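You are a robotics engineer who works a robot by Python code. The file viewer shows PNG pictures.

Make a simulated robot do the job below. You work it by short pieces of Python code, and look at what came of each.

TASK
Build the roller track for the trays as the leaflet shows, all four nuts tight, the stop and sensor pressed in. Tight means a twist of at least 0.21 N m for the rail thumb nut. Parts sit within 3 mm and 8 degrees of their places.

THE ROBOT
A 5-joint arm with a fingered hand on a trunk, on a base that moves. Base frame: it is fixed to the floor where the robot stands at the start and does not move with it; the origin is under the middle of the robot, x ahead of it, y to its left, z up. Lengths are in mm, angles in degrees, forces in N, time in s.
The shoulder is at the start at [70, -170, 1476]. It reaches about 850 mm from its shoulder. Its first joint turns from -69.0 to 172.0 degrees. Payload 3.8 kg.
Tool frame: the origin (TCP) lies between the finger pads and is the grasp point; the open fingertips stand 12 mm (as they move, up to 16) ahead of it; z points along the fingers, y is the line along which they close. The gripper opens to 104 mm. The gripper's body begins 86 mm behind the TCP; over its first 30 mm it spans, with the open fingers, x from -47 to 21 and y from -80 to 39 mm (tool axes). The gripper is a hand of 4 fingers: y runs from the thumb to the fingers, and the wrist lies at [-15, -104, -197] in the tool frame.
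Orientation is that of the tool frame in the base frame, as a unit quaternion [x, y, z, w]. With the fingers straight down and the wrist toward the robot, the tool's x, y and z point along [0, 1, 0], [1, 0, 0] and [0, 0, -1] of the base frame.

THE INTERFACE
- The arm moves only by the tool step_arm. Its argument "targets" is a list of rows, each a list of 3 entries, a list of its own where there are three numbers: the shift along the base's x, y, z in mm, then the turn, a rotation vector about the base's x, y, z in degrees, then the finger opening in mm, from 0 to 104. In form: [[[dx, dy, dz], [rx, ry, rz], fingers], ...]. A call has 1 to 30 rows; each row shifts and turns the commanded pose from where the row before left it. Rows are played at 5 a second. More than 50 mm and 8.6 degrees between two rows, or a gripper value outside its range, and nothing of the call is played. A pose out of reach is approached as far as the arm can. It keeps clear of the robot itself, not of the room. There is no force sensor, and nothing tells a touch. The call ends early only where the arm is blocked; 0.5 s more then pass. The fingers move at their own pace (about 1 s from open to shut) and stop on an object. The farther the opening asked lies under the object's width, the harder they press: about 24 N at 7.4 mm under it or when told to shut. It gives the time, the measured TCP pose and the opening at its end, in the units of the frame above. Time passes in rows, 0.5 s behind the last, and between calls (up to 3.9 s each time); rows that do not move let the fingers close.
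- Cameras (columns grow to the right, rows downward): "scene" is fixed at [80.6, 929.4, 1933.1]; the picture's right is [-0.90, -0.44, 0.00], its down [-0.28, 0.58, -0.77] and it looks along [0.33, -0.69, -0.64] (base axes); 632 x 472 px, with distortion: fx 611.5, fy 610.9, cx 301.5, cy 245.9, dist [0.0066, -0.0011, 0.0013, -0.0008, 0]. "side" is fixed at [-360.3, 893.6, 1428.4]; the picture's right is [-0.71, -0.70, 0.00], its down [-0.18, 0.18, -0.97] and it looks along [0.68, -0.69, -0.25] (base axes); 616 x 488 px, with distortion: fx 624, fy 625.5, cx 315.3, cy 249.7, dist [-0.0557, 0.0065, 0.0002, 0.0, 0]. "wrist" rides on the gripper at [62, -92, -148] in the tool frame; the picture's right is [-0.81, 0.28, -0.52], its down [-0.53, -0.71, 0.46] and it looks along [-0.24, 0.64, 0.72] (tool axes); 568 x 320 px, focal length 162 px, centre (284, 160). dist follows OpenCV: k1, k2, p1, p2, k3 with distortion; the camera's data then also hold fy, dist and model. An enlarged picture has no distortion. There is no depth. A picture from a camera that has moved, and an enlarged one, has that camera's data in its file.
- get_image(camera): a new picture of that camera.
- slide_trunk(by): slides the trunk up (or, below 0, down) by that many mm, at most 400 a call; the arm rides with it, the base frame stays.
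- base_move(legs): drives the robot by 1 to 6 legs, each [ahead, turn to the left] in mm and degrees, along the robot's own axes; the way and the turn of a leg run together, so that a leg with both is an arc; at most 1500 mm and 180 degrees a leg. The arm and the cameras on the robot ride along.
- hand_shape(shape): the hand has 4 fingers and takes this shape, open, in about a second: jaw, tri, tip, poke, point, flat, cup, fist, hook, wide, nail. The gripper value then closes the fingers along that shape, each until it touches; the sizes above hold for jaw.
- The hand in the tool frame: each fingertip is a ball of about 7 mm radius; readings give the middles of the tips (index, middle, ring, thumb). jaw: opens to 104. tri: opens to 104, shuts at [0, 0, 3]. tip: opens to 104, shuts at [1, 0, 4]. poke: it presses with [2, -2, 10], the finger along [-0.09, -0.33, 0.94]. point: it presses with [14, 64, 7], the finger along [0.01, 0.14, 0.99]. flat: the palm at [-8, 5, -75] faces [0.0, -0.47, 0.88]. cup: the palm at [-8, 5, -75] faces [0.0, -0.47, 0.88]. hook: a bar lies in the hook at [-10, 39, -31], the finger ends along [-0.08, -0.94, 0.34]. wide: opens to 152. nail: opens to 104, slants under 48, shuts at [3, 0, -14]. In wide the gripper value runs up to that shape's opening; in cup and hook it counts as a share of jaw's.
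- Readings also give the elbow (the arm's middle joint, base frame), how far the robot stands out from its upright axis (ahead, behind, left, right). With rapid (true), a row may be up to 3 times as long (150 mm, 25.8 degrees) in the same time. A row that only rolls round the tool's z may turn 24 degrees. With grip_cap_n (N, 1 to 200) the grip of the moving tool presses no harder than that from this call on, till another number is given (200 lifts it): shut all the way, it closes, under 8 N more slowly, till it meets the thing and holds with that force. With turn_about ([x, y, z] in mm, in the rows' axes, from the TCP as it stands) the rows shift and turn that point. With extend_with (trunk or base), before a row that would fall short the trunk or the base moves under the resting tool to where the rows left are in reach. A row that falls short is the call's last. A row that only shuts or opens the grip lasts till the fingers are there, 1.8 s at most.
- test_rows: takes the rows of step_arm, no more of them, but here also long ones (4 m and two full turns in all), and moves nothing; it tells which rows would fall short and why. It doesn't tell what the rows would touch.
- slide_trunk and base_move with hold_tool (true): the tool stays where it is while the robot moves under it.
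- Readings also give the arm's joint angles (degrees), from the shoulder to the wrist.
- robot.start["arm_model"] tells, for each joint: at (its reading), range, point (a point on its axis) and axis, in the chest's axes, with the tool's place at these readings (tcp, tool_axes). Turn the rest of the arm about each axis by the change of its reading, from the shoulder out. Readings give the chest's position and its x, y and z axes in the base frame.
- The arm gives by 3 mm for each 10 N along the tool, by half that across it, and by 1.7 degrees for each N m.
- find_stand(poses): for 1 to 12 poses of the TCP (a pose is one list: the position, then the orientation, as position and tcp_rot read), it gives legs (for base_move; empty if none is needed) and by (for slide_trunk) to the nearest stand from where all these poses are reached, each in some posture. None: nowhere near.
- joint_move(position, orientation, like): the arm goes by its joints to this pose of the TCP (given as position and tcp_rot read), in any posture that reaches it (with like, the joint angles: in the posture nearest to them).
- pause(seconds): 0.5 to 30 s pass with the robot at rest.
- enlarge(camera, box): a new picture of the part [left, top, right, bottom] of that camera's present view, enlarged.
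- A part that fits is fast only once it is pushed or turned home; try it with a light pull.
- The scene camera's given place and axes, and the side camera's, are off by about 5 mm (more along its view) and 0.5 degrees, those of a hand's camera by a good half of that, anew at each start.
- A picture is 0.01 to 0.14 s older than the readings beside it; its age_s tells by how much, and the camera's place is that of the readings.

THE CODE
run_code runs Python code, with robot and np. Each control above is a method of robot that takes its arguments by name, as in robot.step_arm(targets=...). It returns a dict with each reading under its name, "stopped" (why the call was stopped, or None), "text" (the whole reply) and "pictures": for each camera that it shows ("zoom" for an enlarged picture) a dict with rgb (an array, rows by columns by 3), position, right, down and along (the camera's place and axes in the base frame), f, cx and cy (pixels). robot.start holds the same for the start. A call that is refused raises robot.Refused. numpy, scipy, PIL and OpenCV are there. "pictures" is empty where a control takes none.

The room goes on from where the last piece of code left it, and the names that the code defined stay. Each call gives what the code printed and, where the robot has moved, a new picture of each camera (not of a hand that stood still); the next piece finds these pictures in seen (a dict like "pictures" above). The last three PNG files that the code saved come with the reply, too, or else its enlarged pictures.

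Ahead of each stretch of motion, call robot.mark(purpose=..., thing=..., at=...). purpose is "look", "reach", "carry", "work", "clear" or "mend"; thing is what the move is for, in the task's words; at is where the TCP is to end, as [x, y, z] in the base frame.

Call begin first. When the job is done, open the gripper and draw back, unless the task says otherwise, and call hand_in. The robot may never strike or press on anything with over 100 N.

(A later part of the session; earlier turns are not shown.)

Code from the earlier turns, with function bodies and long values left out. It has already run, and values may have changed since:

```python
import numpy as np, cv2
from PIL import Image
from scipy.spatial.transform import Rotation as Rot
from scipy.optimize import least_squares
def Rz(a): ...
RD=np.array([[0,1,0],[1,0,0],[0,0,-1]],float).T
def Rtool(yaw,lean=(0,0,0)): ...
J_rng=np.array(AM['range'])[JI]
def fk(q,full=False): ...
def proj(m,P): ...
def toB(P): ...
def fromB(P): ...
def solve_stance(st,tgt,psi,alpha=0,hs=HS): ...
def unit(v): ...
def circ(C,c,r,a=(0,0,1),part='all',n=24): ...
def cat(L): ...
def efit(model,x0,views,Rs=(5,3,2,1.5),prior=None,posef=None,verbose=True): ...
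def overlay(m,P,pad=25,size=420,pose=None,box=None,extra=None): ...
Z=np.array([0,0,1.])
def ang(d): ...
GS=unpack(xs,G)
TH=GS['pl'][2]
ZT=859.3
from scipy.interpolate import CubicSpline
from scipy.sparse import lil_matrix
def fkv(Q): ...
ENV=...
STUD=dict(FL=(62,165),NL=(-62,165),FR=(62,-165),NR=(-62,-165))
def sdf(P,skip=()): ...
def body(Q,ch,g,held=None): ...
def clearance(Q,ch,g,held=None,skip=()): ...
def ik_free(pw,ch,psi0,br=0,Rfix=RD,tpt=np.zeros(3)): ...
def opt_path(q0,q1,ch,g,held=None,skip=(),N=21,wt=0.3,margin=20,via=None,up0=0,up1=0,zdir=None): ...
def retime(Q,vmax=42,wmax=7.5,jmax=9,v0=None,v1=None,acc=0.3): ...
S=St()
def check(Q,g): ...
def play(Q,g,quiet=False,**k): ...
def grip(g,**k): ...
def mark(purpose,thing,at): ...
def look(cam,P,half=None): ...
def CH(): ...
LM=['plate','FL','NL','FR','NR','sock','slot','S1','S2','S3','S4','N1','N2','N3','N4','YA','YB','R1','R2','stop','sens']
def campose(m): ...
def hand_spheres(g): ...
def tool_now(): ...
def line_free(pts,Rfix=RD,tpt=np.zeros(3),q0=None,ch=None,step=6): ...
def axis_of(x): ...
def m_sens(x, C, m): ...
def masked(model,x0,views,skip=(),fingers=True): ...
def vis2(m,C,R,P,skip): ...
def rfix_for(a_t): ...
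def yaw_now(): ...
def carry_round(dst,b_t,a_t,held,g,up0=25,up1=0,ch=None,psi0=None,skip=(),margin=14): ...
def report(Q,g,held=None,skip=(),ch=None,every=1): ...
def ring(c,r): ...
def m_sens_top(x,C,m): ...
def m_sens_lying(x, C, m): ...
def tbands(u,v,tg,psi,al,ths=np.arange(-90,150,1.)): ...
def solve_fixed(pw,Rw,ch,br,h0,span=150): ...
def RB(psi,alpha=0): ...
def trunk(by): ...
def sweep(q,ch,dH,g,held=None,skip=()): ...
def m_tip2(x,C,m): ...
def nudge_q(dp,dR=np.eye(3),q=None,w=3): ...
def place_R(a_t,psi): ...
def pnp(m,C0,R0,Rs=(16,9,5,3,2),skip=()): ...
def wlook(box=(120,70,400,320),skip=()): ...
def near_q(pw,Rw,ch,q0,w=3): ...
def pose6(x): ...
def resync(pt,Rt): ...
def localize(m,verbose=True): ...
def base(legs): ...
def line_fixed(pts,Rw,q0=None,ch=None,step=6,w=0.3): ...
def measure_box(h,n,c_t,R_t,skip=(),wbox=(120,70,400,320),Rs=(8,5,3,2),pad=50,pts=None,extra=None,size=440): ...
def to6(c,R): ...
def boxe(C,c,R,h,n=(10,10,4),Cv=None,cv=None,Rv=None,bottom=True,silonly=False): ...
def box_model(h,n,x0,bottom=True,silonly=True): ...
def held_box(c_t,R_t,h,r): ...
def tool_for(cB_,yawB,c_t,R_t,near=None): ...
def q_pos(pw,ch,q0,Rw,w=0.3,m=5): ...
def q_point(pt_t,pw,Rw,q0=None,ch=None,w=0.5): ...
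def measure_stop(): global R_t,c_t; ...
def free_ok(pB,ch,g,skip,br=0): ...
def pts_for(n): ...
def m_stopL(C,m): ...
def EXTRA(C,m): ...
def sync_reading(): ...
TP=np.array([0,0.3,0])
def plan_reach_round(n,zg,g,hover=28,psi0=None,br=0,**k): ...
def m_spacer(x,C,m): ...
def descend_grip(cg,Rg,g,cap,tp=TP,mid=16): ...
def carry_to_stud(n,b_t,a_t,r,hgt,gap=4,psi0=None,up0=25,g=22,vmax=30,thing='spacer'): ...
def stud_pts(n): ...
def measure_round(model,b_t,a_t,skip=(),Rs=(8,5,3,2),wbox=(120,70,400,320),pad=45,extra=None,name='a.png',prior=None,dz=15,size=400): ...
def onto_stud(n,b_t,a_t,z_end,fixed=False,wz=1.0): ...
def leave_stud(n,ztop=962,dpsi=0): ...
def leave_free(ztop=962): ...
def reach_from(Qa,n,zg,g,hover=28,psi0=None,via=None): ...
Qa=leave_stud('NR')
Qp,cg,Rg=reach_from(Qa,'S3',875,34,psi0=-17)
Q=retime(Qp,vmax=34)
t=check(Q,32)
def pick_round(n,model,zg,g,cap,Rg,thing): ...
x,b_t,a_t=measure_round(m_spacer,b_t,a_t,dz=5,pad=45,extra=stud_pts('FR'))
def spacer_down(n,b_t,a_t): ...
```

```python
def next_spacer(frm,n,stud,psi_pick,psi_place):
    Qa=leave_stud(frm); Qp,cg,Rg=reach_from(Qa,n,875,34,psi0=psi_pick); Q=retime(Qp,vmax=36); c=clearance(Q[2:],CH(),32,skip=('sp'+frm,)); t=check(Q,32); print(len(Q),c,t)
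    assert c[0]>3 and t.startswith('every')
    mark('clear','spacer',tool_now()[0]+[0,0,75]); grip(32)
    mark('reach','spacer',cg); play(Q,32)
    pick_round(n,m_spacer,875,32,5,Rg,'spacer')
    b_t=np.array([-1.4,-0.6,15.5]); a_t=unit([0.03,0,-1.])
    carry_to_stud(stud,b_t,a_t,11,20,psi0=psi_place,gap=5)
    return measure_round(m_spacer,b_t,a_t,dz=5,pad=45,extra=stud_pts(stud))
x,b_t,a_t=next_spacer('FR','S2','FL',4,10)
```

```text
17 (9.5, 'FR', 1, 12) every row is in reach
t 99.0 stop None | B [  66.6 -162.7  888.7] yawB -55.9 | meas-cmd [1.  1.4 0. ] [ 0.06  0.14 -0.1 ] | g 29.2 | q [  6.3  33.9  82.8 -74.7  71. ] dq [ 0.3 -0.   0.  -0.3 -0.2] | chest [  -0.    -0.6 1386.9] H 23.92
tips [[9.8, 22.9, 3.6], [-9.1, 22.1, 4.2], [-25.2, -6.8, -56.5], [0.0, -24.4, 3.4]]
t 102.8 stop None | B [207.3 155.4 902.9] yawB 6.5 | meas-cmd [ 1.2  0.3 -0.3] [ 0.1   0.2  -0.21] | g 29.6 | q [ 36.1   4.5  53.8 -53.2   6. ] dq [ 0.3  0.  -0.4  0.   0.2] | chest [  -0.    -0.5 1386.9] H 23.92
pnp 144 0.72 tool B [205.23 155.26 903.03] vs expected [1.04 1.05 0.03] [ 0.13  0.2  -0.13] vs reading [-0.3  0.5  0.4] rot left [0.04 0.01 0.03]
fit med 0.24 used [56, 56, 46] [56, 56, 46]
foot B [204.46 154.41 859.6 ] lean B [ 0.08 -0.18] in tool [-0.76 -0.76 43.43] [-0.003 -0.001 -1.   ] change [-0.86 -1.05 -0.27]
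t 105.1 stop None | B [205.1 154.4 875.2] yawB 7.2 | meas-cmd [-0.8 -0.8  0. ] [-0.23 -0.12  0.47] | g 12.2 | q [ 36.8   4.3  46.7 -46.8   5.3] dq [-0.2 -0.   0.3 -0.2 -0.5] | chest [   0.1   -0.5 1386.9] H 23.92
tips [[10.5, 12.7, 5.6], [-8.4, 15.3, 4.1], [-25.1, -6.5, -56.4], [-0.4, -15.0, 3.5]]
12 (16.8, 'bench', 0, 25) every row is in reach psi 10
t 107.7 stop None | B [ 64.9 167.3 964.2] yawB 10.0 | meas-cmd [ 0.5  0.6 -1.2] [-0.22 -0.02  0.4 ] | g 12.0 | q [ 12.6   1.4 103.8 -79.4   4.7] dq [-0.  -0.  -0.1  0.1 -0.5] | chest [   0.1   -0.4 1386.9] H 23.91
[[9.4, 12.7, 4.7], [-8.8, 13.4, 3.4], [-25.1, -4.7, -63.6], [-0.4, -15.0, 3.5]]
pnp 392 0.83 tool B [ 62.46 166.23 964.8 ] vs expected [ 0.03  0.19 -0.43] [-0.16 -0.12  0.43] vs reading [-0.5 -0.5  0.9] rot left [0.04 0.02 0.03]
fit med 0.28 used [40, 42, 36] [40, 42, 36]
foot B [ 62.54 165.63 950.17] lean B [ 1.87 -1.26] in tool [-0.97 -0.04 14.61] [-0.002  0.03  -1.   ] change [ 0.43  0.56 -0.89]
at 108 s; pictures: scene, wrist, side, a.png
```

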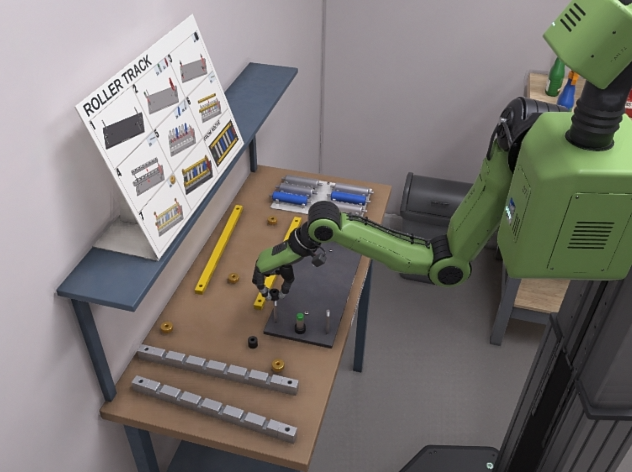

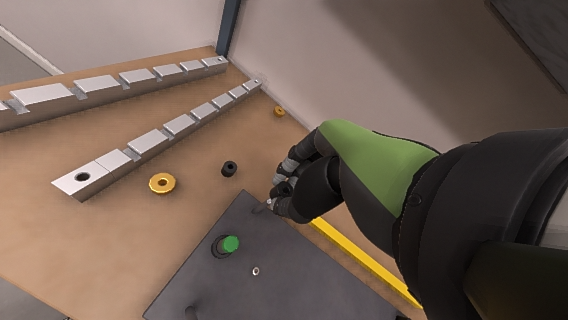

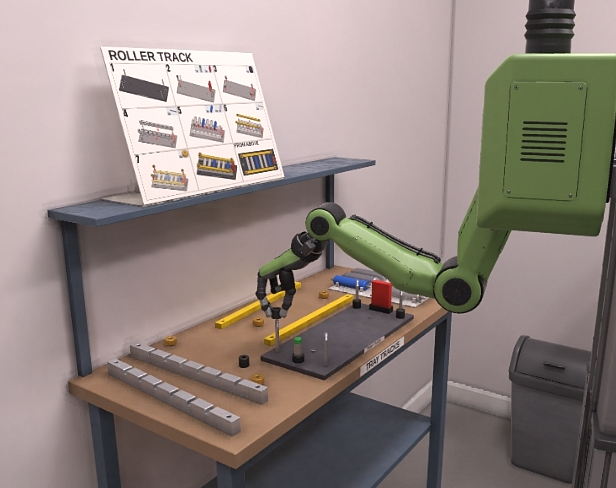

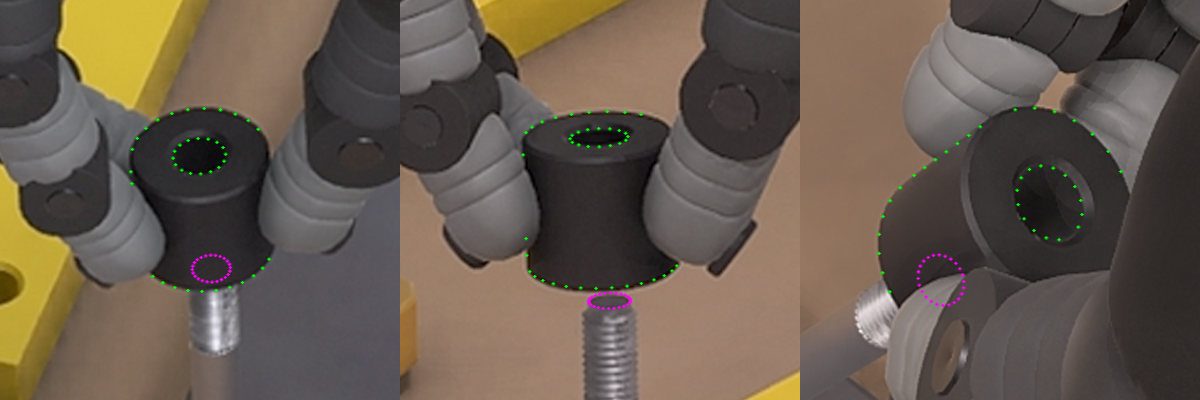

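```python
x=spacer_down('FL',b_t,a_t)
assert x[2]<874
x,b_t,a_t=next_spacer('FL','S1','NL',20,16)
```

```text
5 (12.5, 'sens', 9, 16) yaw [10, 12, 13]
t 108.8 stop None | B [ 63.4 166.8 957.2] yawB 12.0 | meas-cmd [0.1 0.2 1.4] [ 0.28  0.01 -0.35] | g 12.0 | q [ 11.4   1.2 103.5 -76.8   2.2] dq [-0.   0.   0.4 -0.2  0.4] | chest [  -0.    -0.5 1386.9] H 23.92
pnp 387 0.83 tool B [ 60.83 165.91 956.61] vs expected [-0.74 -0.02  1.01] [ 0.33 -0.05 -0.27] vs reading [-0.7 -0.3 -0.3] rot left [0.05 0.02 0.04]
fit med 0.28 used [41, 41, 34] [41, 41, 36]
foot B [ 61.27 165.06 942.09] lean B [0.59 0.31] in tool [-0.97 -0.05 14.52] [ 0.006  0.032 -0.999] change [ 0.   -0.   -0.09]
t 110.8 stop None | B [ 63.6 166.8 885.5] yawB 12.1 | meas-cmd [ 0.5  0.3 -1.4] [-0.1   0.15 -0.12] | g 11.8 | q [  9.    1.1  92.1 -63.1   2.2] dq [ 0.1  0.  -0.1 -0.2  0.2] | chest [  -0.2   -0.4 1386.9] H 23.91
pnp 246 0.8 tool B [ 61.12 165.65 885.76] vs expected [-0.25 -0.13 -0.76] [ 0.05  0.09 -0.1 ] vs reading [-0.5 -0.6  0.6] rot left [0.02 0.01 0.02]
fit med 0.25 used [33, 37, 28] [40, 41, 36]
foot B [ 61.68 164.78 871.62] lean B [0.12 0.51] in tool [-1.02  0.08 14.14] [ 0.012  0.023 -1.   ] change [-0.05  0.13 -0.38]
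10 (11.0, 'FL', 1, 12) every row is in reach
t 112.1 stop None | B [ 63.6 166.5 885.3] yawB 12.1 | meas-cmd [ 0.5  0.3 -0.7] [-0.13  0.06 -0.01] | g 33.2 | q [  8.9   1.2  92.1 -63.    2.2] dq [-0.   0.1  0.1 -0.1  0. ] | chest [  -0.    -0.5 1386.9] H 23.91
tips [[8.7, 23.3, 4.4], [-9.3, 23.1, 4.0], [-24.6, -6.9, -56.4], [-0.6, -23.5, 3.5]]
t 114.4 stop None | B [ 95.7 239.3 902.7] yawB 22.2 | meas-cmd [ 0.1  1.1 -0.6] [0.06 0.08 0.17] | g 33.5 | q [ 18.9  -5.3  81.7 -64.   -8.1] dq [-0.1 -0.1  0.  -0.  -0.2] | chest [  -0.    -0.5 1386.9] H 23.91
pnp 258 0.74 tool B [ 93.01 238.51 902.05] vs expected [-0.34  0.95 -0.94] [0.08 0.04 0.21] vs reading [-0.8 -0.2 -0.3] rot left [0.07 0.03 0.05]
fit med 0.23 used [56, 56, 46] [56, 56, 46]
foot B [ 93.6  237.75 859.49] lean B [ 0.09 -0.01] in tool [-1.05  0.25 42.56] [ 0.002  0.002 -1.   ] change [-0.94 -0.04 -1.14]
t 116.9 stop None | B [ 96.6 237.1 876.3] yawB 22.0 | meas-cmd [ 1.6 -1.1  1.1] [-0.15 -0.05  0.09] | g 16.3 | q [ 18.9  -4.9  76.5 -58.8  -8. ] dq [ 0.1  0.1  0.1 -0.3 -0.1] | chest [   0.1   -0.4 1386.9] H 23.92
tips [[8.3, 12.6, 4.2], [-8.2, 11.3, 4.6], [-24.7, -6.7, -56.9], [0.2, -18.3, 3.6]]
12 (20.5, 'bench', 0, 25) every row is in reach psi 16
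t 119.5 stop None | B [-58.1 164.9 965.2] yawB 16.1 | meas-cmd [ 2.  -1.5 -0.3] [-0.39  0.01  0.33] | g 15.8 | q [ -6.3  -3.2 126.4 -83.2  -3. ] dq [ 0.2  0.1  0.  -0.2 -0.3] | chest [  -0.    -0.6 1386.9] H 23.92
[[8.3, 12.6, 4.2], [-9.7, 11.6, 3.4], [-25.0, -5.2, -65.0], [1.6, -17.1, 1.7]]
pnp 293 0.77 tool B [-60.94 164.76 966.27] vs expected [ 0.74 -1.32  1.03] [-0.24 -0.13  0.3 ] vs reading [-1.   0.4  1.4] rot left [0.07 0.03 0.05]
fit med 0.31 used [41, 42, 37] [41, 42, 37]
foot B [-62.79 164.94 949.82] lean B [ 0.21 -0.55] in tool [ 0.29 -1.73 16.46] [ 0.013  0.001 -1.   ] change [ 1.69 -1.13  0.96]
at 120 s; pictures: scene, wrist, side, a.png
```

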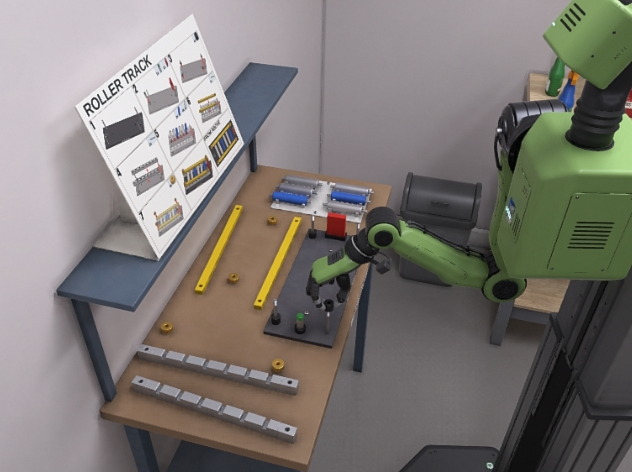

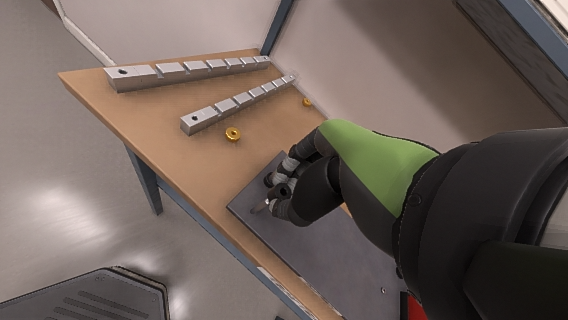

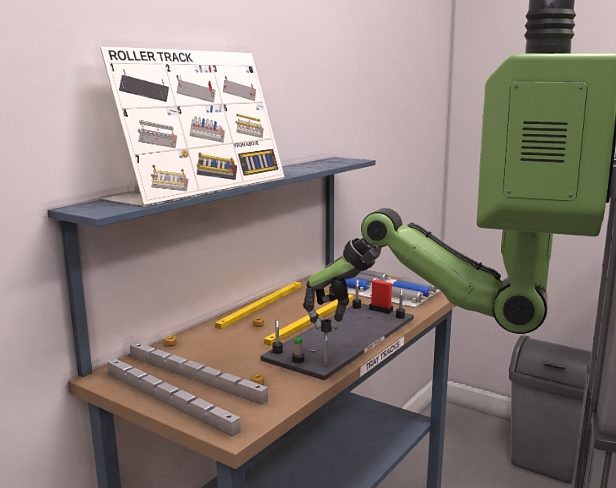

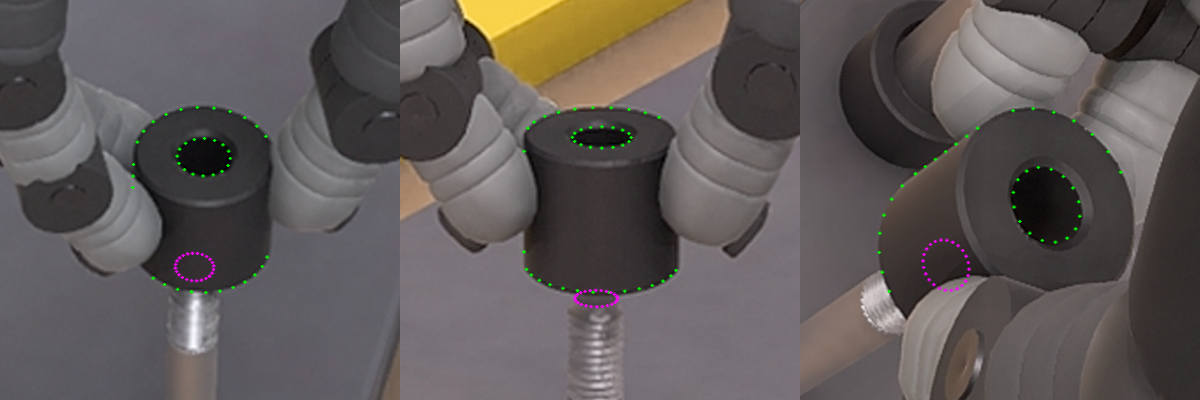

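```python
x=spacer_down('NL',b_t,a_t)
def best_opts(u,v,tg,psi,alpha=0,hmin=1170,hmax=1400,ths=np.arange(-30,130,1.5)):
    b=solve_stance([[u,v,t] for t in ths],tg,psi,alpha=alpha,hs=np.arange(hmin,hmax+1,15.)); out=[]
    for br in (0,1):
        m=~np.isnan(b[:,0])&((b[:,2]>90)==bool(br))&(b[:,7]>10)
        if m.any():
            sc=np.where(m,np.minimum(np.abs(b[:,6]),14)+np.minimum(b[:,7],20)*0.5,-1); k=sc.argmax(); out.append(f'th{ths[k]:.0f} h{b[k,0]:.0f} lev{b[k,6]:.0f} m{b[k,7]:.0f} n{m.sum()}'+('*' if br else ''))
    return ', '.join(out) or '--'
for u in (-470,-510,-550,-590):
    for v in (60,0,-60,-120,-200):
        print(u,v,'F:',best_opts(u,v,(62,0,909),0),'| N:',best_opts(u,v,(-62,0,909),0),'| R1:',best_opts(u,v,(142,335,877),90,hmax=1440),'| R2:',best_opts(u,v,(113,431,877),85,hmax=1440))
```

```text
5 (11.4, 'sens', 9, 9) yaw [16, 17, 17]
t 120.6 stop None | B [-59.6 166.9 957.1] yawB 17.0 | meas-cmd [-1.3  0.7 -0.6] [ 0.13  0.29 -0.35] | g 15.8 | q [ -6.7  -3.2 125.  -81.5  -4.1] dq [ 0.1  0.1 -0.  -0.2  0.6] | chest [  -0.    -0.5 1386.9] H 23.91
pnp 269 0.78 tool B [-60.13 165.11 957.76] vs expected [ 0.1  -0.02  0.3 ] [ 0.25  0.23 -0.37] vs reading [ 1.5 -0.9  1. ] rot left [0.06 0.03 0.04]
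fit med 0.25 used [41, 44, 39] [41, 44, 39]
foot B [-61.99 165.04 941.38] lean B [0.06 0.37] in tool [ 0.27 -1.78 16.39] [ 0.018  0.002 -1.   ] change [-0.02 -0.05 -0.07]
t 122.6 stop None | B [-58.8 165.8 887.9] yawB 16.5 | meas-cmd [-0.4 -0.1 -0.8] [-0.05  0.1   0.23] | g 15.8 | q [ -9.9  -2.8 113.5 -66.8  -3.6] dq [ 0.   0.  -0.1 -0.  -0.2] | chest [  -0.1   -0.4 1386.9] H 23.91
pnp 152 0.83 tool B [-60.89 164.61 888.73] vs expected [-0.76 -0.34  0.34] [0.04 0.16 0.24] vs reading [-0.2 -0.5  1.1] rot left [0.19 0.07 0.13]
fit med 0.34 used [32, 38, 28] [40, 43, 39]
foot B [-62.26 164.24 871.3 ] lean B [0.49 0.31] in tool [-0.16 -1.36 17.43] [ 0.014  0.006 -1.   ] change [-0.42  0.42  1.05]
-470 60 F: th27 h1384 lev-6 m32 n6 | N: -- | R1: th108 h1429 lev33 m17 n9, th70 h1229 lev-39 m21 n7* | R2: th112 h1425 lev26 m19 n11, th82 h1258 lev-53 m20 n9*
-470 0 F: th44 h1393 lev-9 m28 n9 | N: -- | R1: th108 h1398 lev35 m15 n8, th72 h1183 lev-24 m20 n8* | R2: th117 h1397 lev31 m17 n11, th90 h1259 lev-65 m22 n9*
-470 -60 F: th54 h1390 lev-11 m27 n9 | N: -- | R1: th111 h1369 lev41 m14 n5, th82 h1215 lev-37 m20 n7* | R2: th118 h1350 lev40 m15 n5, th96 h1244 lev-58 m20 n8*
-470 -120 F: th60 h1376 lev-12 m27 n7 | N: -- | R1: th116 h1335 lev50 m14 n5, th94 h1242 lev-86 m23 n7* | R2: th118 h1291 lev68 m11 n1, th104 h1228 lev-66 m19 n5*
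-470 -200 F: th70 h1394 lev-12 m27 n6 | N: th90 h1386 lev-17 m15 n5 | R1: th102 h1198 lev-63 m19 n3* | R2: --
-510 60 F: th24 h1392 lev-4 m40 n5 | N: -- | R1: th105 h1381 lev44 m14 n7, th72 h1215 lev-39 m21 n7* | R2: th110 h1380 lev36 m17 n10, th86 h1259 lev-103 m28 n8*
-510 0 F: th38 h1392 lev-7 m37 n7 | N: -- | R1: th105 h1350 lev48 m15 n7, th82 h1242 lev-76 m23 n7* | R2: th116 h1353 lev44 m14 n5, th93 h1257 lev-112 m26 n7*
-510 -60 F: th48 h1389 lev-9 m36 n7 | N: -- | R1: th110 h1321 lev58 m13 n4, th88 h1228 lev-73 m22 n6* | R2: th108 h1276 lev101 m11 n2, th96 h1215 lev-54 m19 n6*
-510 -120 F: th57 h1392 lev-10 m34 n7 | N: th80 h1384 lev-16 m15 n8 | R1: th106 h1260 lev103 m13 n1, th96 h1212 lev-91 m24 n4* | R2: th106 h1200 lev-144 m20 n2*
-510 -200 F: th66 h1390 lev-10 m31 n6 | N: th81 h1380 lev-15 m20 n5 | R1: -- | R2: --
-550 60 F: th21 h1379 lev-3 m37 n4 | N: th44 h1393 lev-10 m20 n19 | R1: th100 h1323 lev62 m12 n2, th76 h1212 lev-54 m21 n6* | R2: th104 h1320 lev58 m14 n3, th86 h1230 lev-68 m23 n7*
-550 0 F: th33 h1379 lev-5 m39 n5 | N: th52 h1375 lev-12 m17 n16 | R1: th102 h1291 lev76 m12 n2, th84 h1211 lev-69 m21 n5* | R2: th111 h1293 lev70 m11 n2, th92 h1211 lev-59 m19 n4*
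-550 -60 F: th44 h1381 lev-7 m40 n6 | N: th66 h1390 lev-14 m19 n12 | R1: th92 h1198 lev-92 m24 n3* | R2: th99 h1185 lev-69 m21 n2*
-550 -120 F: th52 h1384 lev-8 m37 n6 | N: th69 h1386 lev-14 m21 n9 | R1: -- | R2: --
-550 -200 F: th63 h1394 lev-9 m35 n6 | N: th74 h1370 lev-14 m21 n5 | R1: -- | R2: --
-590 60 F: th20 h1376 lev-2 m35 n3 | N: th28 h1393 lev-6 m31 n7 | R1: th82 h1197 lev-101 m23 n3* | R2: th102 h1263 lev100 m10 n1, th86 h1184 lev-48 m20 n3*
-590 0 F: th32 h1392 lev-4 m43 n5 | N: th42 h1380 lev-10 m25 n9 | R1: th90 h1181 lev-151 m14 n1* | R2: th96 h1178 lev-86 m16 n1*
-590 -60 F: th40 h1376 lev-6 m40 n5 | N: th56 h1395 lev-12 m26 n9 | R1: -- | R2: --
-590 -120 F: th50 h1381 lev-6 m41 n5 | N: th63 h1394 lev-13 m28 n8 | R1: -- | R2: --
-590 -200 F: th60 h1388 lev-7 m39 n5 | N: th70 h1389 lev-12 m27 n6 | R1: -- | R2: --
at 123 s; pictures: scene, wrist, side, a.png
```

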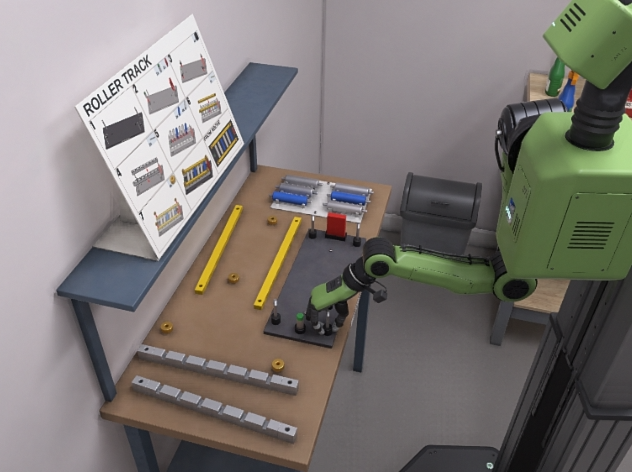

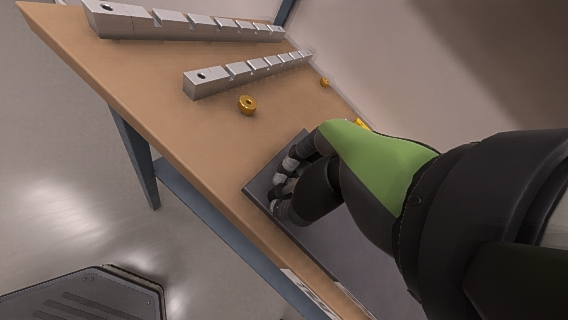

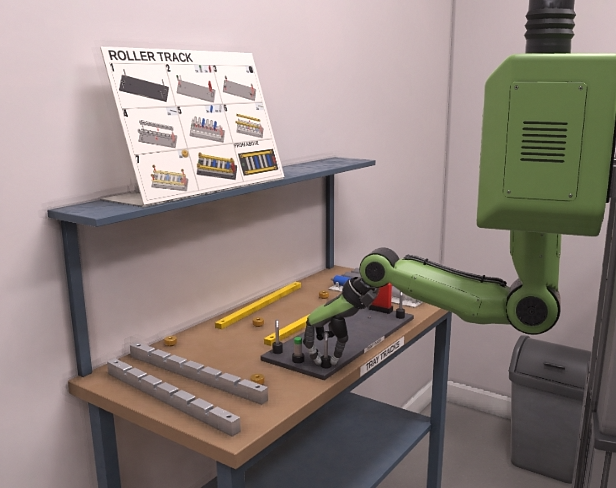

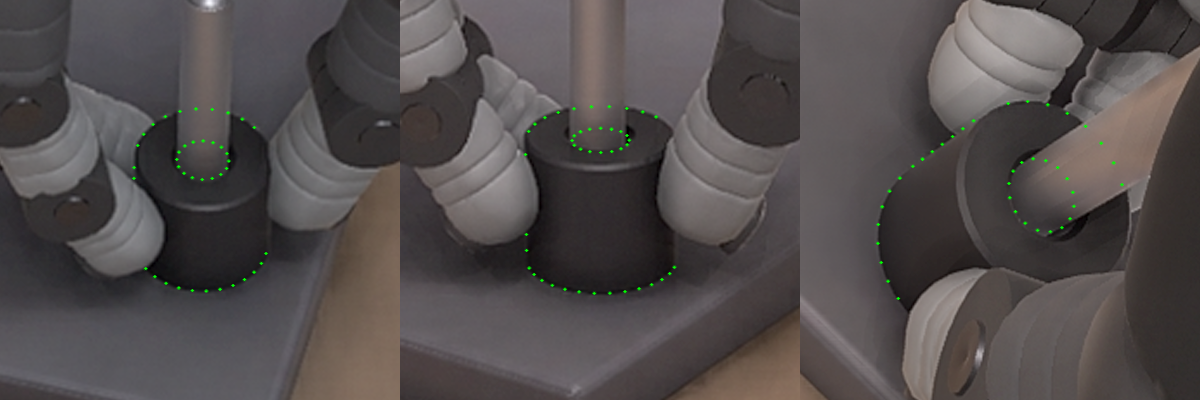

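```python
def baseB(): return toB(CH()[0])[:2],ang(CH()[1][:,0])-TH
def sim_legs(ch,legs,n=10):
    xy=ch[0][:2].copy(); H=ang(ch[1][:,0]); out=[]
    for a,t in legs:
        for i in range(n):
            xy=xy+a/n*np.array([np.cos(np.radians(H+t/n/2)),np.sin(np.radians(H+t/n/2))]); H+=t/n; out.append((np.array([*xy,ch[0][2]]),Rz(H)))
    return out
def sweep_legs(q,ch,legs,g,held=None,skip=()):
    chs=sim_legs(ch,legs); c=min((clearance(q,c_,g,held,skip)+(i,) for i,c_ in enumerate(chs)),key=lambda c:c[0])
    print('sweep',c,'ends',toB(chs[-1][0]).round(),round(ang(chs[-1][1][:,0])-TH,1),'tcp',[toB(c_[0]+c_[1]@fk(q)[0])[:2].round().tolist() for c_ in chs[4::5]]); return c[0],chs[-1]
Qa=retime(leave_stud('NL',975),vmax=30); print(baseB())
legs=[[0,60],[-205,32]]; c,chn=sweep_legs(Qa[-1],CH(),legs,32)
def rail_grasp(n,z):
    psi=GS[n][2]-TH+90; Rg=RB(psi); return np.array([*GS[n][:2],z])-Rg@[0,-0.5,0],Rg
pg,Rg=rail_grasp('R1',879)
for d in (-3,-1.5,0,1.5,3):
    ch=(chn[0],Rz(d)@chn[1]); h,q=solve_fixed(pg,Rg,ch,0,1350)
    print(d,h and (round(h),q.round(),clearance(q,(np.array([*ch[0][:2],h+40]),ch[1]),40)))
```

```text
(array([-506.97541957,  193.07746198]), np.float64(14.000414535201532))
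sweep (39.6, 'NL', 0, 12, 0) ends [-507.   -9. 1387.] 106.0 tcp [[-106.0, 391.0], [-259.0, 565.0], [-386.0, 518.0], [-494.0, 438.0]]
-3 (1344, array([-51.,  74.,  47.,  35.,  84.]), (24.6, 'R1', 0, 0))
-1.5 (1348, array([-51.,  72.,  45.,  36.,  83.]), (24.6, 'R1', 0, 0))
0 (1353, array([-51.,  70.,  43.,  37.,  83.]), (24.6, 'R1', 0, 0))
1.5 (1357, array([-50.,  68.,  40.,  39.,  82.]), (24.6, 'R1', 0, 0))
3 (1360, array([-50.,  67.,  37.,  40.,  82.]), (24.6, 'R1', 0, 0))
at 123 s; pictures: none, as the robot has not moved
```

```python
mark('clear','spacer',tool_now()[0]+[0,0,85]); grip(32); play(Qa,32)
mark('reach','rail',pg); base([[0,59.5],[-205,30]]); print(baseB())
h,qg=solve_fixed(pg,Rg,CH(),0,1350); print(h,qg.round()); dh=h+36-CH()[0][2]
if abs(dh)>8: trunk(dh)
Q=retime(opt_path(S.q,qg,CH(),40,wt=0.3,up1=15,margin=16),vmax=42); report(Q,40,every=3); t=check(Q,40); print(t)
```

```text
t 124.0 stop None | B [-60.8 165.  887.2] yawB 16.5 | meas-cmd [-0.1 -0.9 -1.9] [-0.02  0.11  0.12] | g 31.7 | q [-10.2  -2.8 113.5 -66.7  -3.6] dq [-0.2  0.  -0.2  0.3 -0. ] | chest [  -1.9   -0.3 1386.7] H 23.91
tips [[9.9, 23.1, 4.6], [-9.7, 21.1, 3.6], [-24.7, -7.8, -56.1], [-1.4, -24.2, 3.4]]
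t 125.7 stop None | B [-59.6 165.9 975.1] yawB 16.5 | meas-cmd [-1.6 -0.2 -1.5] [ 0.19 -0.28 -0.13] | g 32.7 | q [ -5.7  -3.3 127.7 -85.   -3.7] dq [-0.3 -0.1  0.1  0.5 -0.1] | chest [   0.9    0.2 1388.2] H 23.91
t 130.5 stop None | B [-474.6  437.3  975.6] yawB 105.5 | meas-cmd [ 0.6  0.6 -0.2] [0.09 0.12 0.02] | g 32.7 | q [ -5.6  -3.3 127.7 -85.2  -3.7] dq [-0.2 -0.1  0.1  0.3 -0.1] | chest [  27.7 -201.4 1387.1] H 112.80
(array([-514.21050225,   -9.65643855]), np.float64(102.88398494637963))
1335.3984740634971 [-52.  74.  46.  36.  85.]
t 131.5 stop None | B [-476.3  436.3  961.8] yawB 105.6 | meas-cmd [-1.8 -0.8  1.5] [0.26 0.05 0.08] | g 32.7 | q [ -5.6  -3.3 127.8 -85.2  -3.7] dq [-0.2 -0.1  0.2  0.3 -0.1] | chest [  29.  -201.  1371.8] H 112.85
   [-477.  436.  960.] yaw 105 tilt 1 q [ -5.  -3. 128. -85.  -4.] clear 258 bench 29
   [-426.  427.  930.] yaw 100 tilt 5 q [-15.   5. 127. -71.   6.] clear 210 bench 29
   [-347.  399.  894.] yaw 101 tilt 13 q [-31.  23. 124. -45.  22.] clear 177 NL 27
   [-290.  368.  878.] yaw 111 tilt 16 q [-43.  43. 116. -18.  37.] clear 130 NL 25
   [-234.  342.  877.] yaw 122 tilt 16 q [-52.  62. 104.   8.  52.] clear 79 NL 24
   [-130.  332.  884.] yaw 122 tilt 17 q [-57.  75.  84.  32.  68.] clear 15 bench 12
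   [ -7. 335. 887.] yaw 109 tilt 12 q [-56.  76.  66.  38.  78.] clear 4 R1 0
   [109. 337. 906.] yaw 94 tilt 3 q [-53.  75.  50.  37.  83.] clear 13 R1 12
   [142. 335. 915.] yaw 90 tilt 0 q [-52.  74.  46.  36.  85.] clear 21 R1 0
every row is in reach
at 131 s; pictures: scene, wrist, side
```

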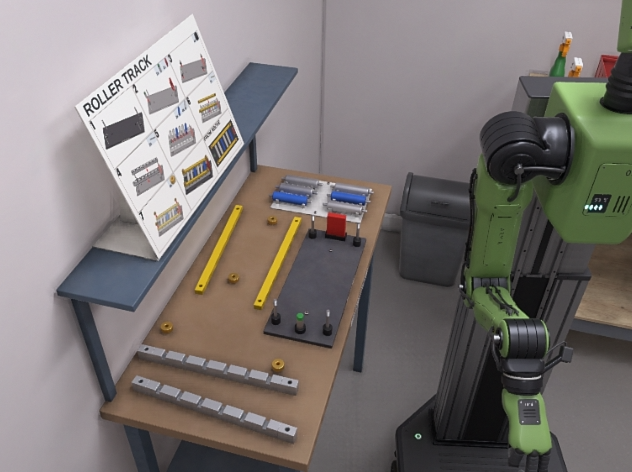

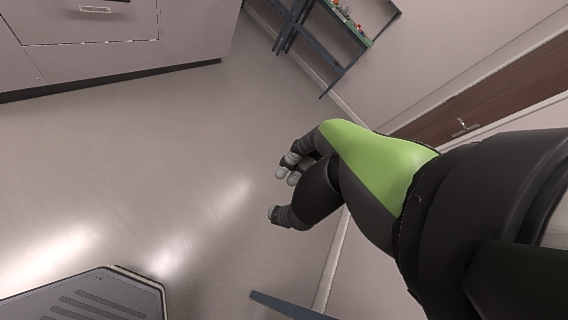

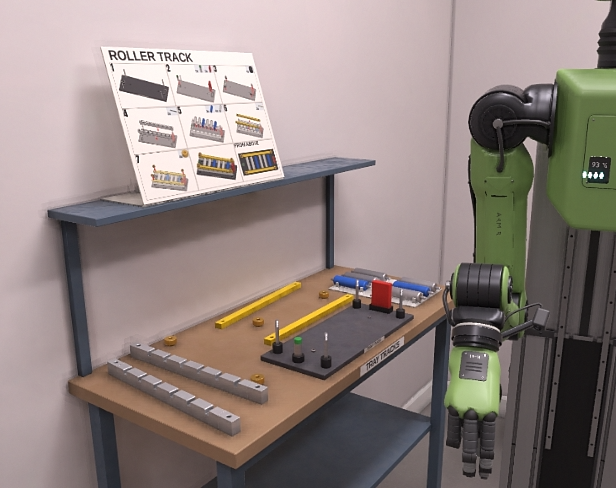

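```python
from scipy.optimize._numdiff import approx_derivative, group_columns
def opt_path(q0,q1,ch,g,held=None,skip=(),N=21,wt=0.3,margin=20,via=None,up0=0,up1=0,zdir=None,bump=10):
    t=np.linspace(0,1,N)[:,None]; Qi=q0+(q1-q0)*t
    if via is not None: Qi=CubicSpline(np.linspace(0,1,len(via)+2),np.array([q0,*via,q1]),bc_type='natural')(t[:,0])
    zd=np.array([0,0,1.]) if zdir is None else zdir
    ramp=np.minimum(1,np.minimum(t,1-t)*5)[1:-1]; pe=fkv(np.array([q0,q1]))[0]
    zfl=(pe[0,2]+(pe[1,2]-pe[0,2])*t+bump*4*t*(1-t))[1:-1]
    def f(x):
        Q=np.vstack([q0,x.reshape(-1,5),q1]); p,R,_=fkv(Q); P,rr=body(Q[1:-1],ch,g,held); d=sdf(P,skip)[0]-rr
        pen=np.maximum(0,(margin*ramp+np.where(rr>40,15,0))-d); lim=np.maximum(0,J_rng[:,0]+4-Q[1:-1])+np.maximum(0,Q[1:-1]-J_rng[:,1]+4)
        tl=np.degrees((R[1:-1]@zd)[:,:2]); dd=Q[2:]-2*Q[1:-1]+Q[:-2]; dp=p[2:]-2*p[1:-1]+p[:-2]
        ends=np.zeros((N-2,2))
        for e,up,w in ((0,up0,(t[1:-1,0]<0.5)),(1,up1,(t[1:-1,0]>0.5))):
            if up:
                dv=p[1:-1]-pe[e]; ends+=dv[:,:2]*(w*np.clip(1-dv[:,2]/up,0,1)*np.exp(-(np.linalg.norm(dv[:,:2],axis=1)/40)**2))[:,None]*3
        return np.c_[dd*6,dp*1.0,tl*wt,pen*1.5,lim*5,ends,np.maximum(0,zfl-p[1:-1,2:])*0.7].ravel()
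    x0=Qi[1:-1].ravel(); m=len(f(x0))//(N-2); Sp=lil_matrix((m*(N-2),5*(N-2)),dtype=int)
    for i in range(N-2): Sp[i*m:(i+1)*m,max(0,i-1)*5:min(N-2,i+2)*5]=1
    grp=group_columns(Sp)
    s=least_squares(f,x0,jac=lambda x:approx_derivative(f,x,method='2-point',sparsity=(Sp,grp)).toarray(),max_nfev=80)
    return np.vstack([q0,s.x.reshape(-1,5),q1])
Q=retime(opt_path(S.q,qg,CH(),40,wt=0.3,margin=16),vmax=44); report(Q,40,every=4); t=check(Q,40); print(t,len(Q))
assert clearance(Q,CH(),40)[0]>12 and t.startswith('every')
play(Q,np.linspace(32,38,len(Q)-1))
RAILH=[181.8,9.95,13.75]
def long_model(h,x0,notches=False):
    cv,Rv=pose6(x0)
    def f(x,C,m):
        c,R=pose6(x); L=[boxe(C,c,R,h,(44,5,5),cv=cv,Rv=Rv)]
        L+=[circ(C,c+R@[s*165,0,h[2]-0.6],4.15,R[:,2],n=16) for s in (-1,1)]
        return cat(L)
    return f
def measure_long(h,c_t,R_t,skip=(),wbox=(0,60,430,320),Rs=(10,6,3,2),extra=None,name='a.png',pr=(3,3,3,4,4,4)):
    mw=wlook(wbox); c=S.pn+S.Rn@c_t; R=S.Rn@R_t; x0=to6(c,R); P=c+np.outer([-185,0,185],R[:,0])
    VA=[look('scene',P),look('side',P),mw]; mm=masked(long_model(h,x0),x0,VA,skip)
    x=efit(mm,x0,VA,Rs=Rs,prior=lambda x:(x-x0)/np.array(pr))
    c,R=pose6(x); c2,R2=S.Rn.T@(c-S.pn),S.Rn.T@R
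    print('part B',toB(c).round(2),'lean about u,v',(Rz(-TH)[:2,:2]@x[3:5]).round(2),'yawB',round(x[5]-TH,2),'| in tool',c2.round(2),'change',(c2-c_t).round(2),np.degrees(Rot.from_matrix(R2@R_t.T).as_rotvec()).round(2))
    print('  hole feet',[toB(c+R@[s*165,0,-h[2]]).round(2).tolist() for s in (1,-1)])
    if name:
        rows_=[]
        for s in (1,-1):
            e=c+R@[s*160,0,0]; rows_.append(np.hstack([overlay(m,mm(x,campose(m)[0],m)[0],size=330,box=(proj(m,e),75 if m['cam']!='wrist' else 170),extra=extra) for m in VA]))
        Image.fromarray(np.vstack(rows_)).save(name)
    S.VA=VA; return x,c2,R2
LM.remove('R1'); p,R=tool_now(); c=np.array([*GS['R1'][:2],ZT+13.9])
x,c_t,R_t=measure_long(RAILH,R.T@(c-p),R.T@Rz(GS['R1'][2]),skip=('R1',))
```

```text
[-477.  436.  960.] yaw 105 tilt 1 q [ -5.  -3. 128. -85.  -4.] clear 258 bench 29
   [-378.  485.  957.] yaw 94 tilt 10 q [ -9.  16. 124. -71.  17.] clear 169 NL 29
   [-216.  534.  952.] yaw 89 tilt 21 q [-18.  47. 110. -43.  48.] clear 131 bench 12
   [-50. 527. 940.] yaw 95 tilt 19 q [-32.  71.  86.  -9.  71.] clear 58 R2 14
   [ 84. 430. 922.] yaw 94 tilt 7 q [-45.  77.  59.  22.  82.] clear 27 R2 12
   [142. 335. 915.] yaw 90 tilt 0 q [-52.  74.  46.  36.  85.] clear 21 R1 0
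every row is in reach 21
t 135.9 stop None | B [143.7 336.3 915.2] yawB 90.0 | meas-cmd [-1.3 -0.2 -0. ] [ 0.18  0.36 -0.05] | g 37.5 | q [-51.2  74.1  45.5  36.6  84.6] dq [ 0.3 -0.3 -0.2  0.4 -0. ] | chest [  29.4 -200.7 1371.8] H 112.84
pnp 97 0.72 tool B [140.67 335.89 914.63] vs expected [-1.12  1.19 -0.42] [0.15 0.48 0.02] vs reading [-1.2  0.  -0.3] rot left [ 0.07 -0.1  -0.06]
fit med 0.2 used [164, 169, 137] [183, 184, 148]
part B [141.84 334.22 873.24] lean about u,v [-0.21  0.03] yawB -0.02 | in tool [-1.55 -1.8  41.38] change [-1.51 -1.32 -0.48] [ 0.38 -0.52  0.07]
  hole feet [[306.83, 334.12, 859.4], [-23.17, 334.23, 859.58]]
at 136 s; pictures: scene, wrist, side, a.png
```

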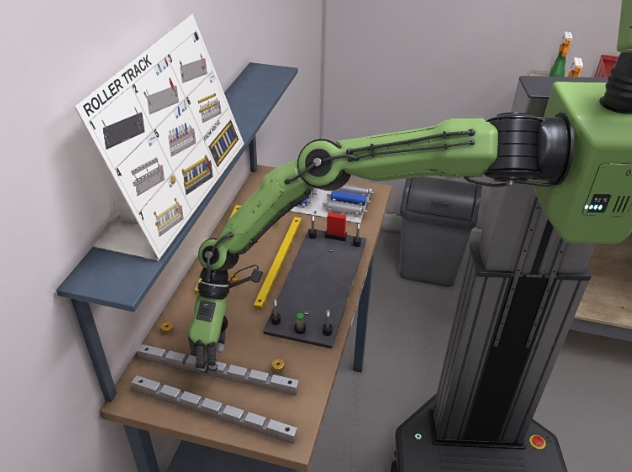

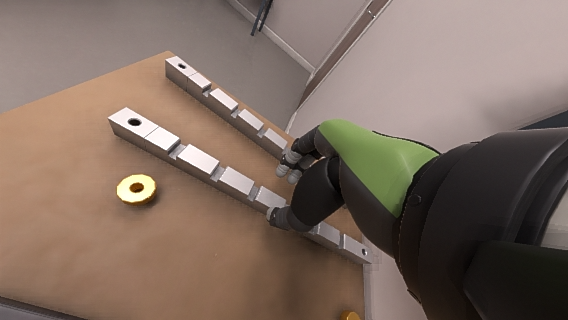

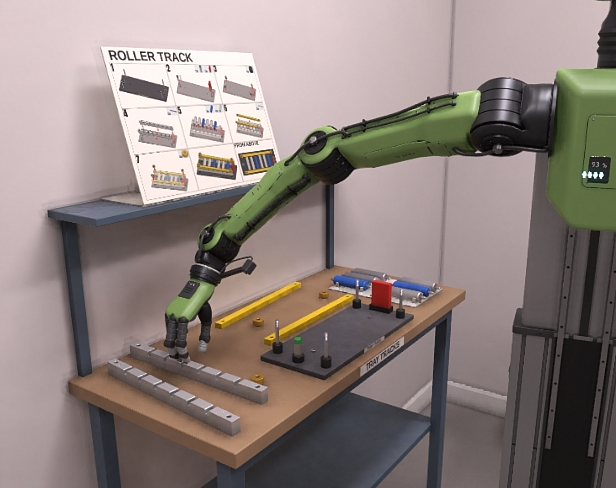

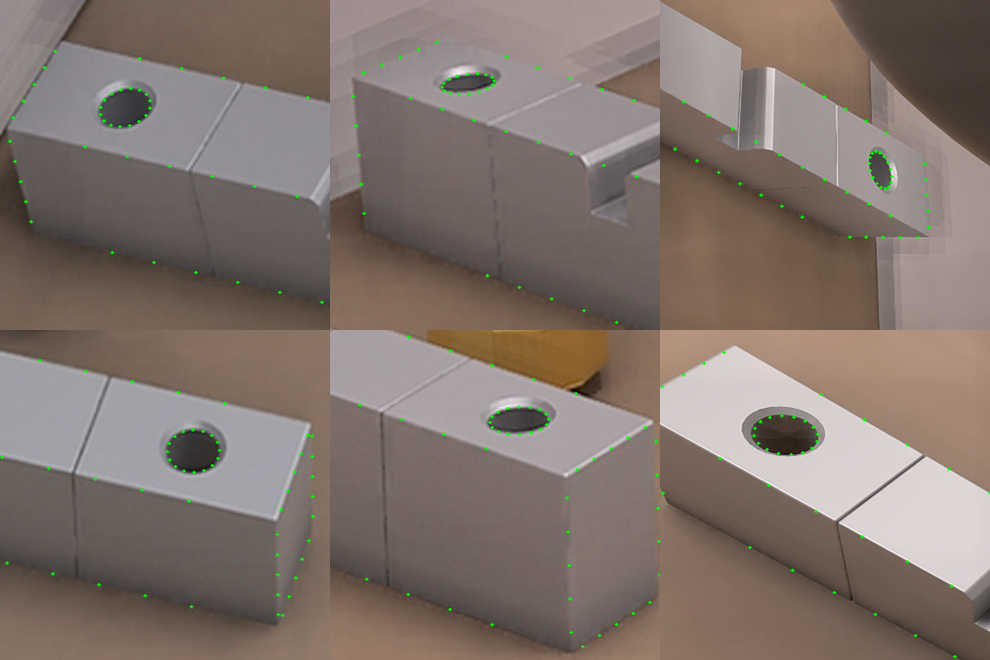

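```python
mark('reach','rail',pg); trunk(879-S.pv[2]); grip(0,grip_cap_n=20)
del ENV['R1']; mark('carry','rail',fromB([62,0,911])); trunk(36); print(S.tips.tolist())
c_t=np.array([-1.2,0,5.8])
x,c_t,R_t=measure_long(RAILH,c_t,R_t,Rs=(20,12,6,3,2))
```

```text
t 137.0 stop None | B [143.8 337.1 879.6] yawB 90.1 | meas-cmd [ 2.4  0.7 -0. ] [ 0.11 -0.31  0.03] | g 37.5 | q [-51.3  74.3  45.6  36.4  84.6] dq [ 0.1  0.1 -0.2 -0.2 -0.2] | chest [  28.1 -200.7 1336.5] H 112.84
t 139.4 stop None | B [144.  336.4 879.6] yawB 90.1 | meas-cmd [ 2.5 -0.2  0.2] [ 0.37 -0.41  0.03] | g 13.9 | q [-51.1  74.1  45.3  36.6  84.4] dq [ 0.3 -0.1 -0.5  0.  -0.4] | chest [  28.4 -200.4 1336.5] H 112.84
tips [[8.0, 11.4, 4.4], [-9.0, 12.5, 3.7], [-25.2, -4.9, -64.9], [0.0, -17.4, 1.7]]
t 140.5 stop None | B [144.2 334.4 914.9] yawB 90.0 | meas-cmd [ 2.8 -2.3 -0.5] [ 0.04 -0.29 -0.08] | g 13.4 | q [-51.2  74.   45.5  36.6  84.4] dq [ 0.2 -0.2 -0.3  0.  -0.4] | chest [  29.2 -199.8 1373.6] H 112.84
[[8.0, 11.4, 4.4], [-10.7, 11.6, 3.8], [-25.9, -5.8, -64.9], [0.0, -17.4, 1.7]]
pnp 96 0.77 tool B [140.59 335.21 914.76] vs expected [-0.08 -0.67 -0.24] [-0.2  -0.11 -0.08] vs reading [-2.   1.2  0.2] rot left [-0.04  0.05  0.03]
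fit med 0.27 used [162, 165, 98] [176, 180, 108]
part B [142.25 332.13 908.18] lean about u,v [-0.94  0.49] yawB -2.37 | in tool [-1.71 -3.08  6.58] change [-0.51 -3.08  0.78] [0.53 0.56 2.25]
  hole feet [[306.99, 325.06, 893.13], [-22.72, 338.75, 895.72]]
at 141 s; pictures: scene, wrist, side, a.png
```

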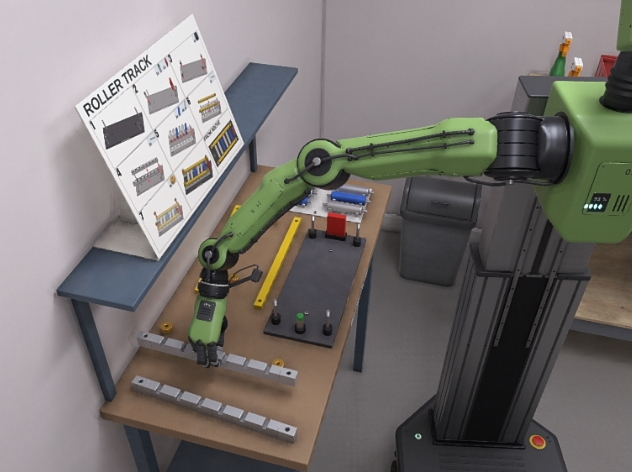

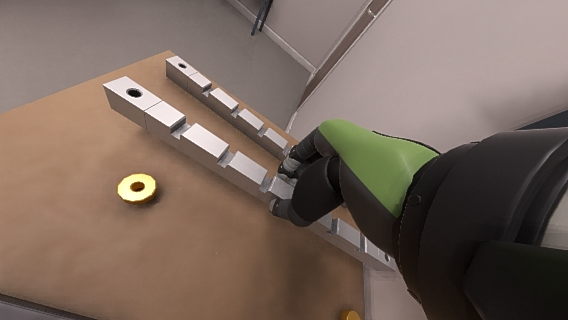

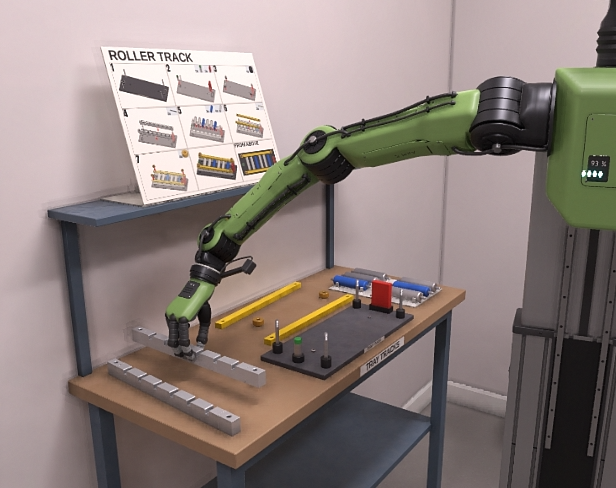

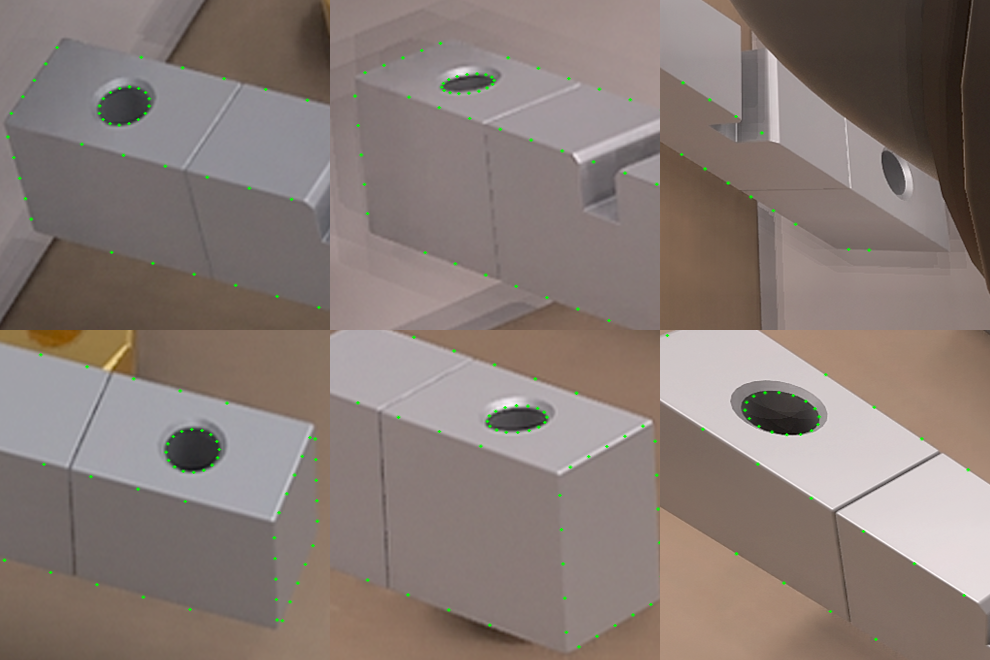

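```python
held=held_box(c_t,R_t,[182,10,14],14)
pw,Rw=tool_for([62,0,ZT+12+20+13.8],90,c_t,R_t,near=0)
for t in range(30,50,3):
    ch=(CH()[0],Rz(TH+t)); h,q=solve_fixed(pw,Rw,ch,0,1390)
    if h: print(t,round(h),q.round())
def carry_pose(pr,psi_r,z):
    ch=CH(); pw=ch[0]+ch[1]@[pr[0],pr[1],z-ch[0][2]]; Rw=ch[1]@Rtool(psi_r); best=None
    for q0 in ([-20,45,110,-80,80],[0,30,100,-80,50],[-50,70,100,-20,90]):
        q=q_pos(pw,ch,np.array(q0,float),Rw,w=1,m=8); p,R=fk(q); e=np.degrees(Rot.from_matrix(ch[1]@R@Rw.T).magnitude())+np.linalg.norm(ch[0]+ch[1]@p-pw)/5
        if best is None or e<best[0]-0.5: best=(e,q)
    return best[1]
qc=carry_pose((370,-440),-55,990); print(qc.round()); c,chn=sweep_legs(qc,CH(),[[0,40-baseB()[1]]],20,held)
Q=retime(opt_path(S.q,qc,CH(),20,held=held,wt=1.0,margin=22),vmax=32,wmax=5.5,acc=0.2); report(Q,20,held,every=3); print(check(Q,0),len(Q))
```

```text
30 1272 [ 11.  18. 117. -95.  30.]
33 1333 [  4.  21. 111. -83.  35.]
36 1373 [ -1.  24. 107. -75.  41.]
39 1402 [ -5.  26. 103. -70.  46.]
42 1424 [ -8.  29. 101. -66.  51.]
45 1441 [-11.  31.  98. -62.  56.]
48 1454 [-14.  34.  97. -59.  61.]
[-18.  50. 125. -92.  79.]
sweep (17.4, 'FL', 0, 26, 7) ends [-512.   -8. 1373.] 40.0 tcp [[21.0, 203.0], [53.0, -106.0]]
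   [141. 335. 915.] yaw 90 tilt 0 q [-52.  74.  46.  36.  85.] clear 31 wall 41
   [116. 361. 926.] yaw 92 tilt 5 q [-57.  81.  52.  33.  91.] clear 29 shelf 24
   [ 39. 386. 900.] yaw 89 tilt 11 q [-64.  90.  71.  14. 103.] clear 12 R2 7
   [-28. 442. 910.] yaw 85 tilt 6 q [-61.  94.  86.  -7. 109.] clear 1 R2 31
   [-86. 492. 951.] yaw 78 tilt 5 q [-54.  96. 101. -30. 115.] clear 49 R2 37
   [-129.  477.  978.] yaw 63 tilt 11 q [-48.  90. 116. -54. 119.] clear 66 R2 38
   [-148.  436.  983.] yaw 47 tilt 13 q [-40.  73. 127. -74. 114.] clear 80 N1 41
   [-162.  439.  985.] yaw 44 tilt 11 q [-25.  55. 127. -89.  90.] clear 100 R2 36
   [-168.  451.  989.] yaw 46 tilt 11 q [-18.  50. 125. -92.  79.] clear 104 R2 36
would fall short: row 11, 12, 13, 14, 15, 16, 17, 18, 20, 21, 22, 24 (row 11: the arm can't take that pose from this posture; short by 21.0 mm and 3.0 degrees; another posture of the arm reaches the last pose; with extend_with the robot looks for a place from which the rows are in reach) 25
at 141 s; pictures: scene, wrist, side
```

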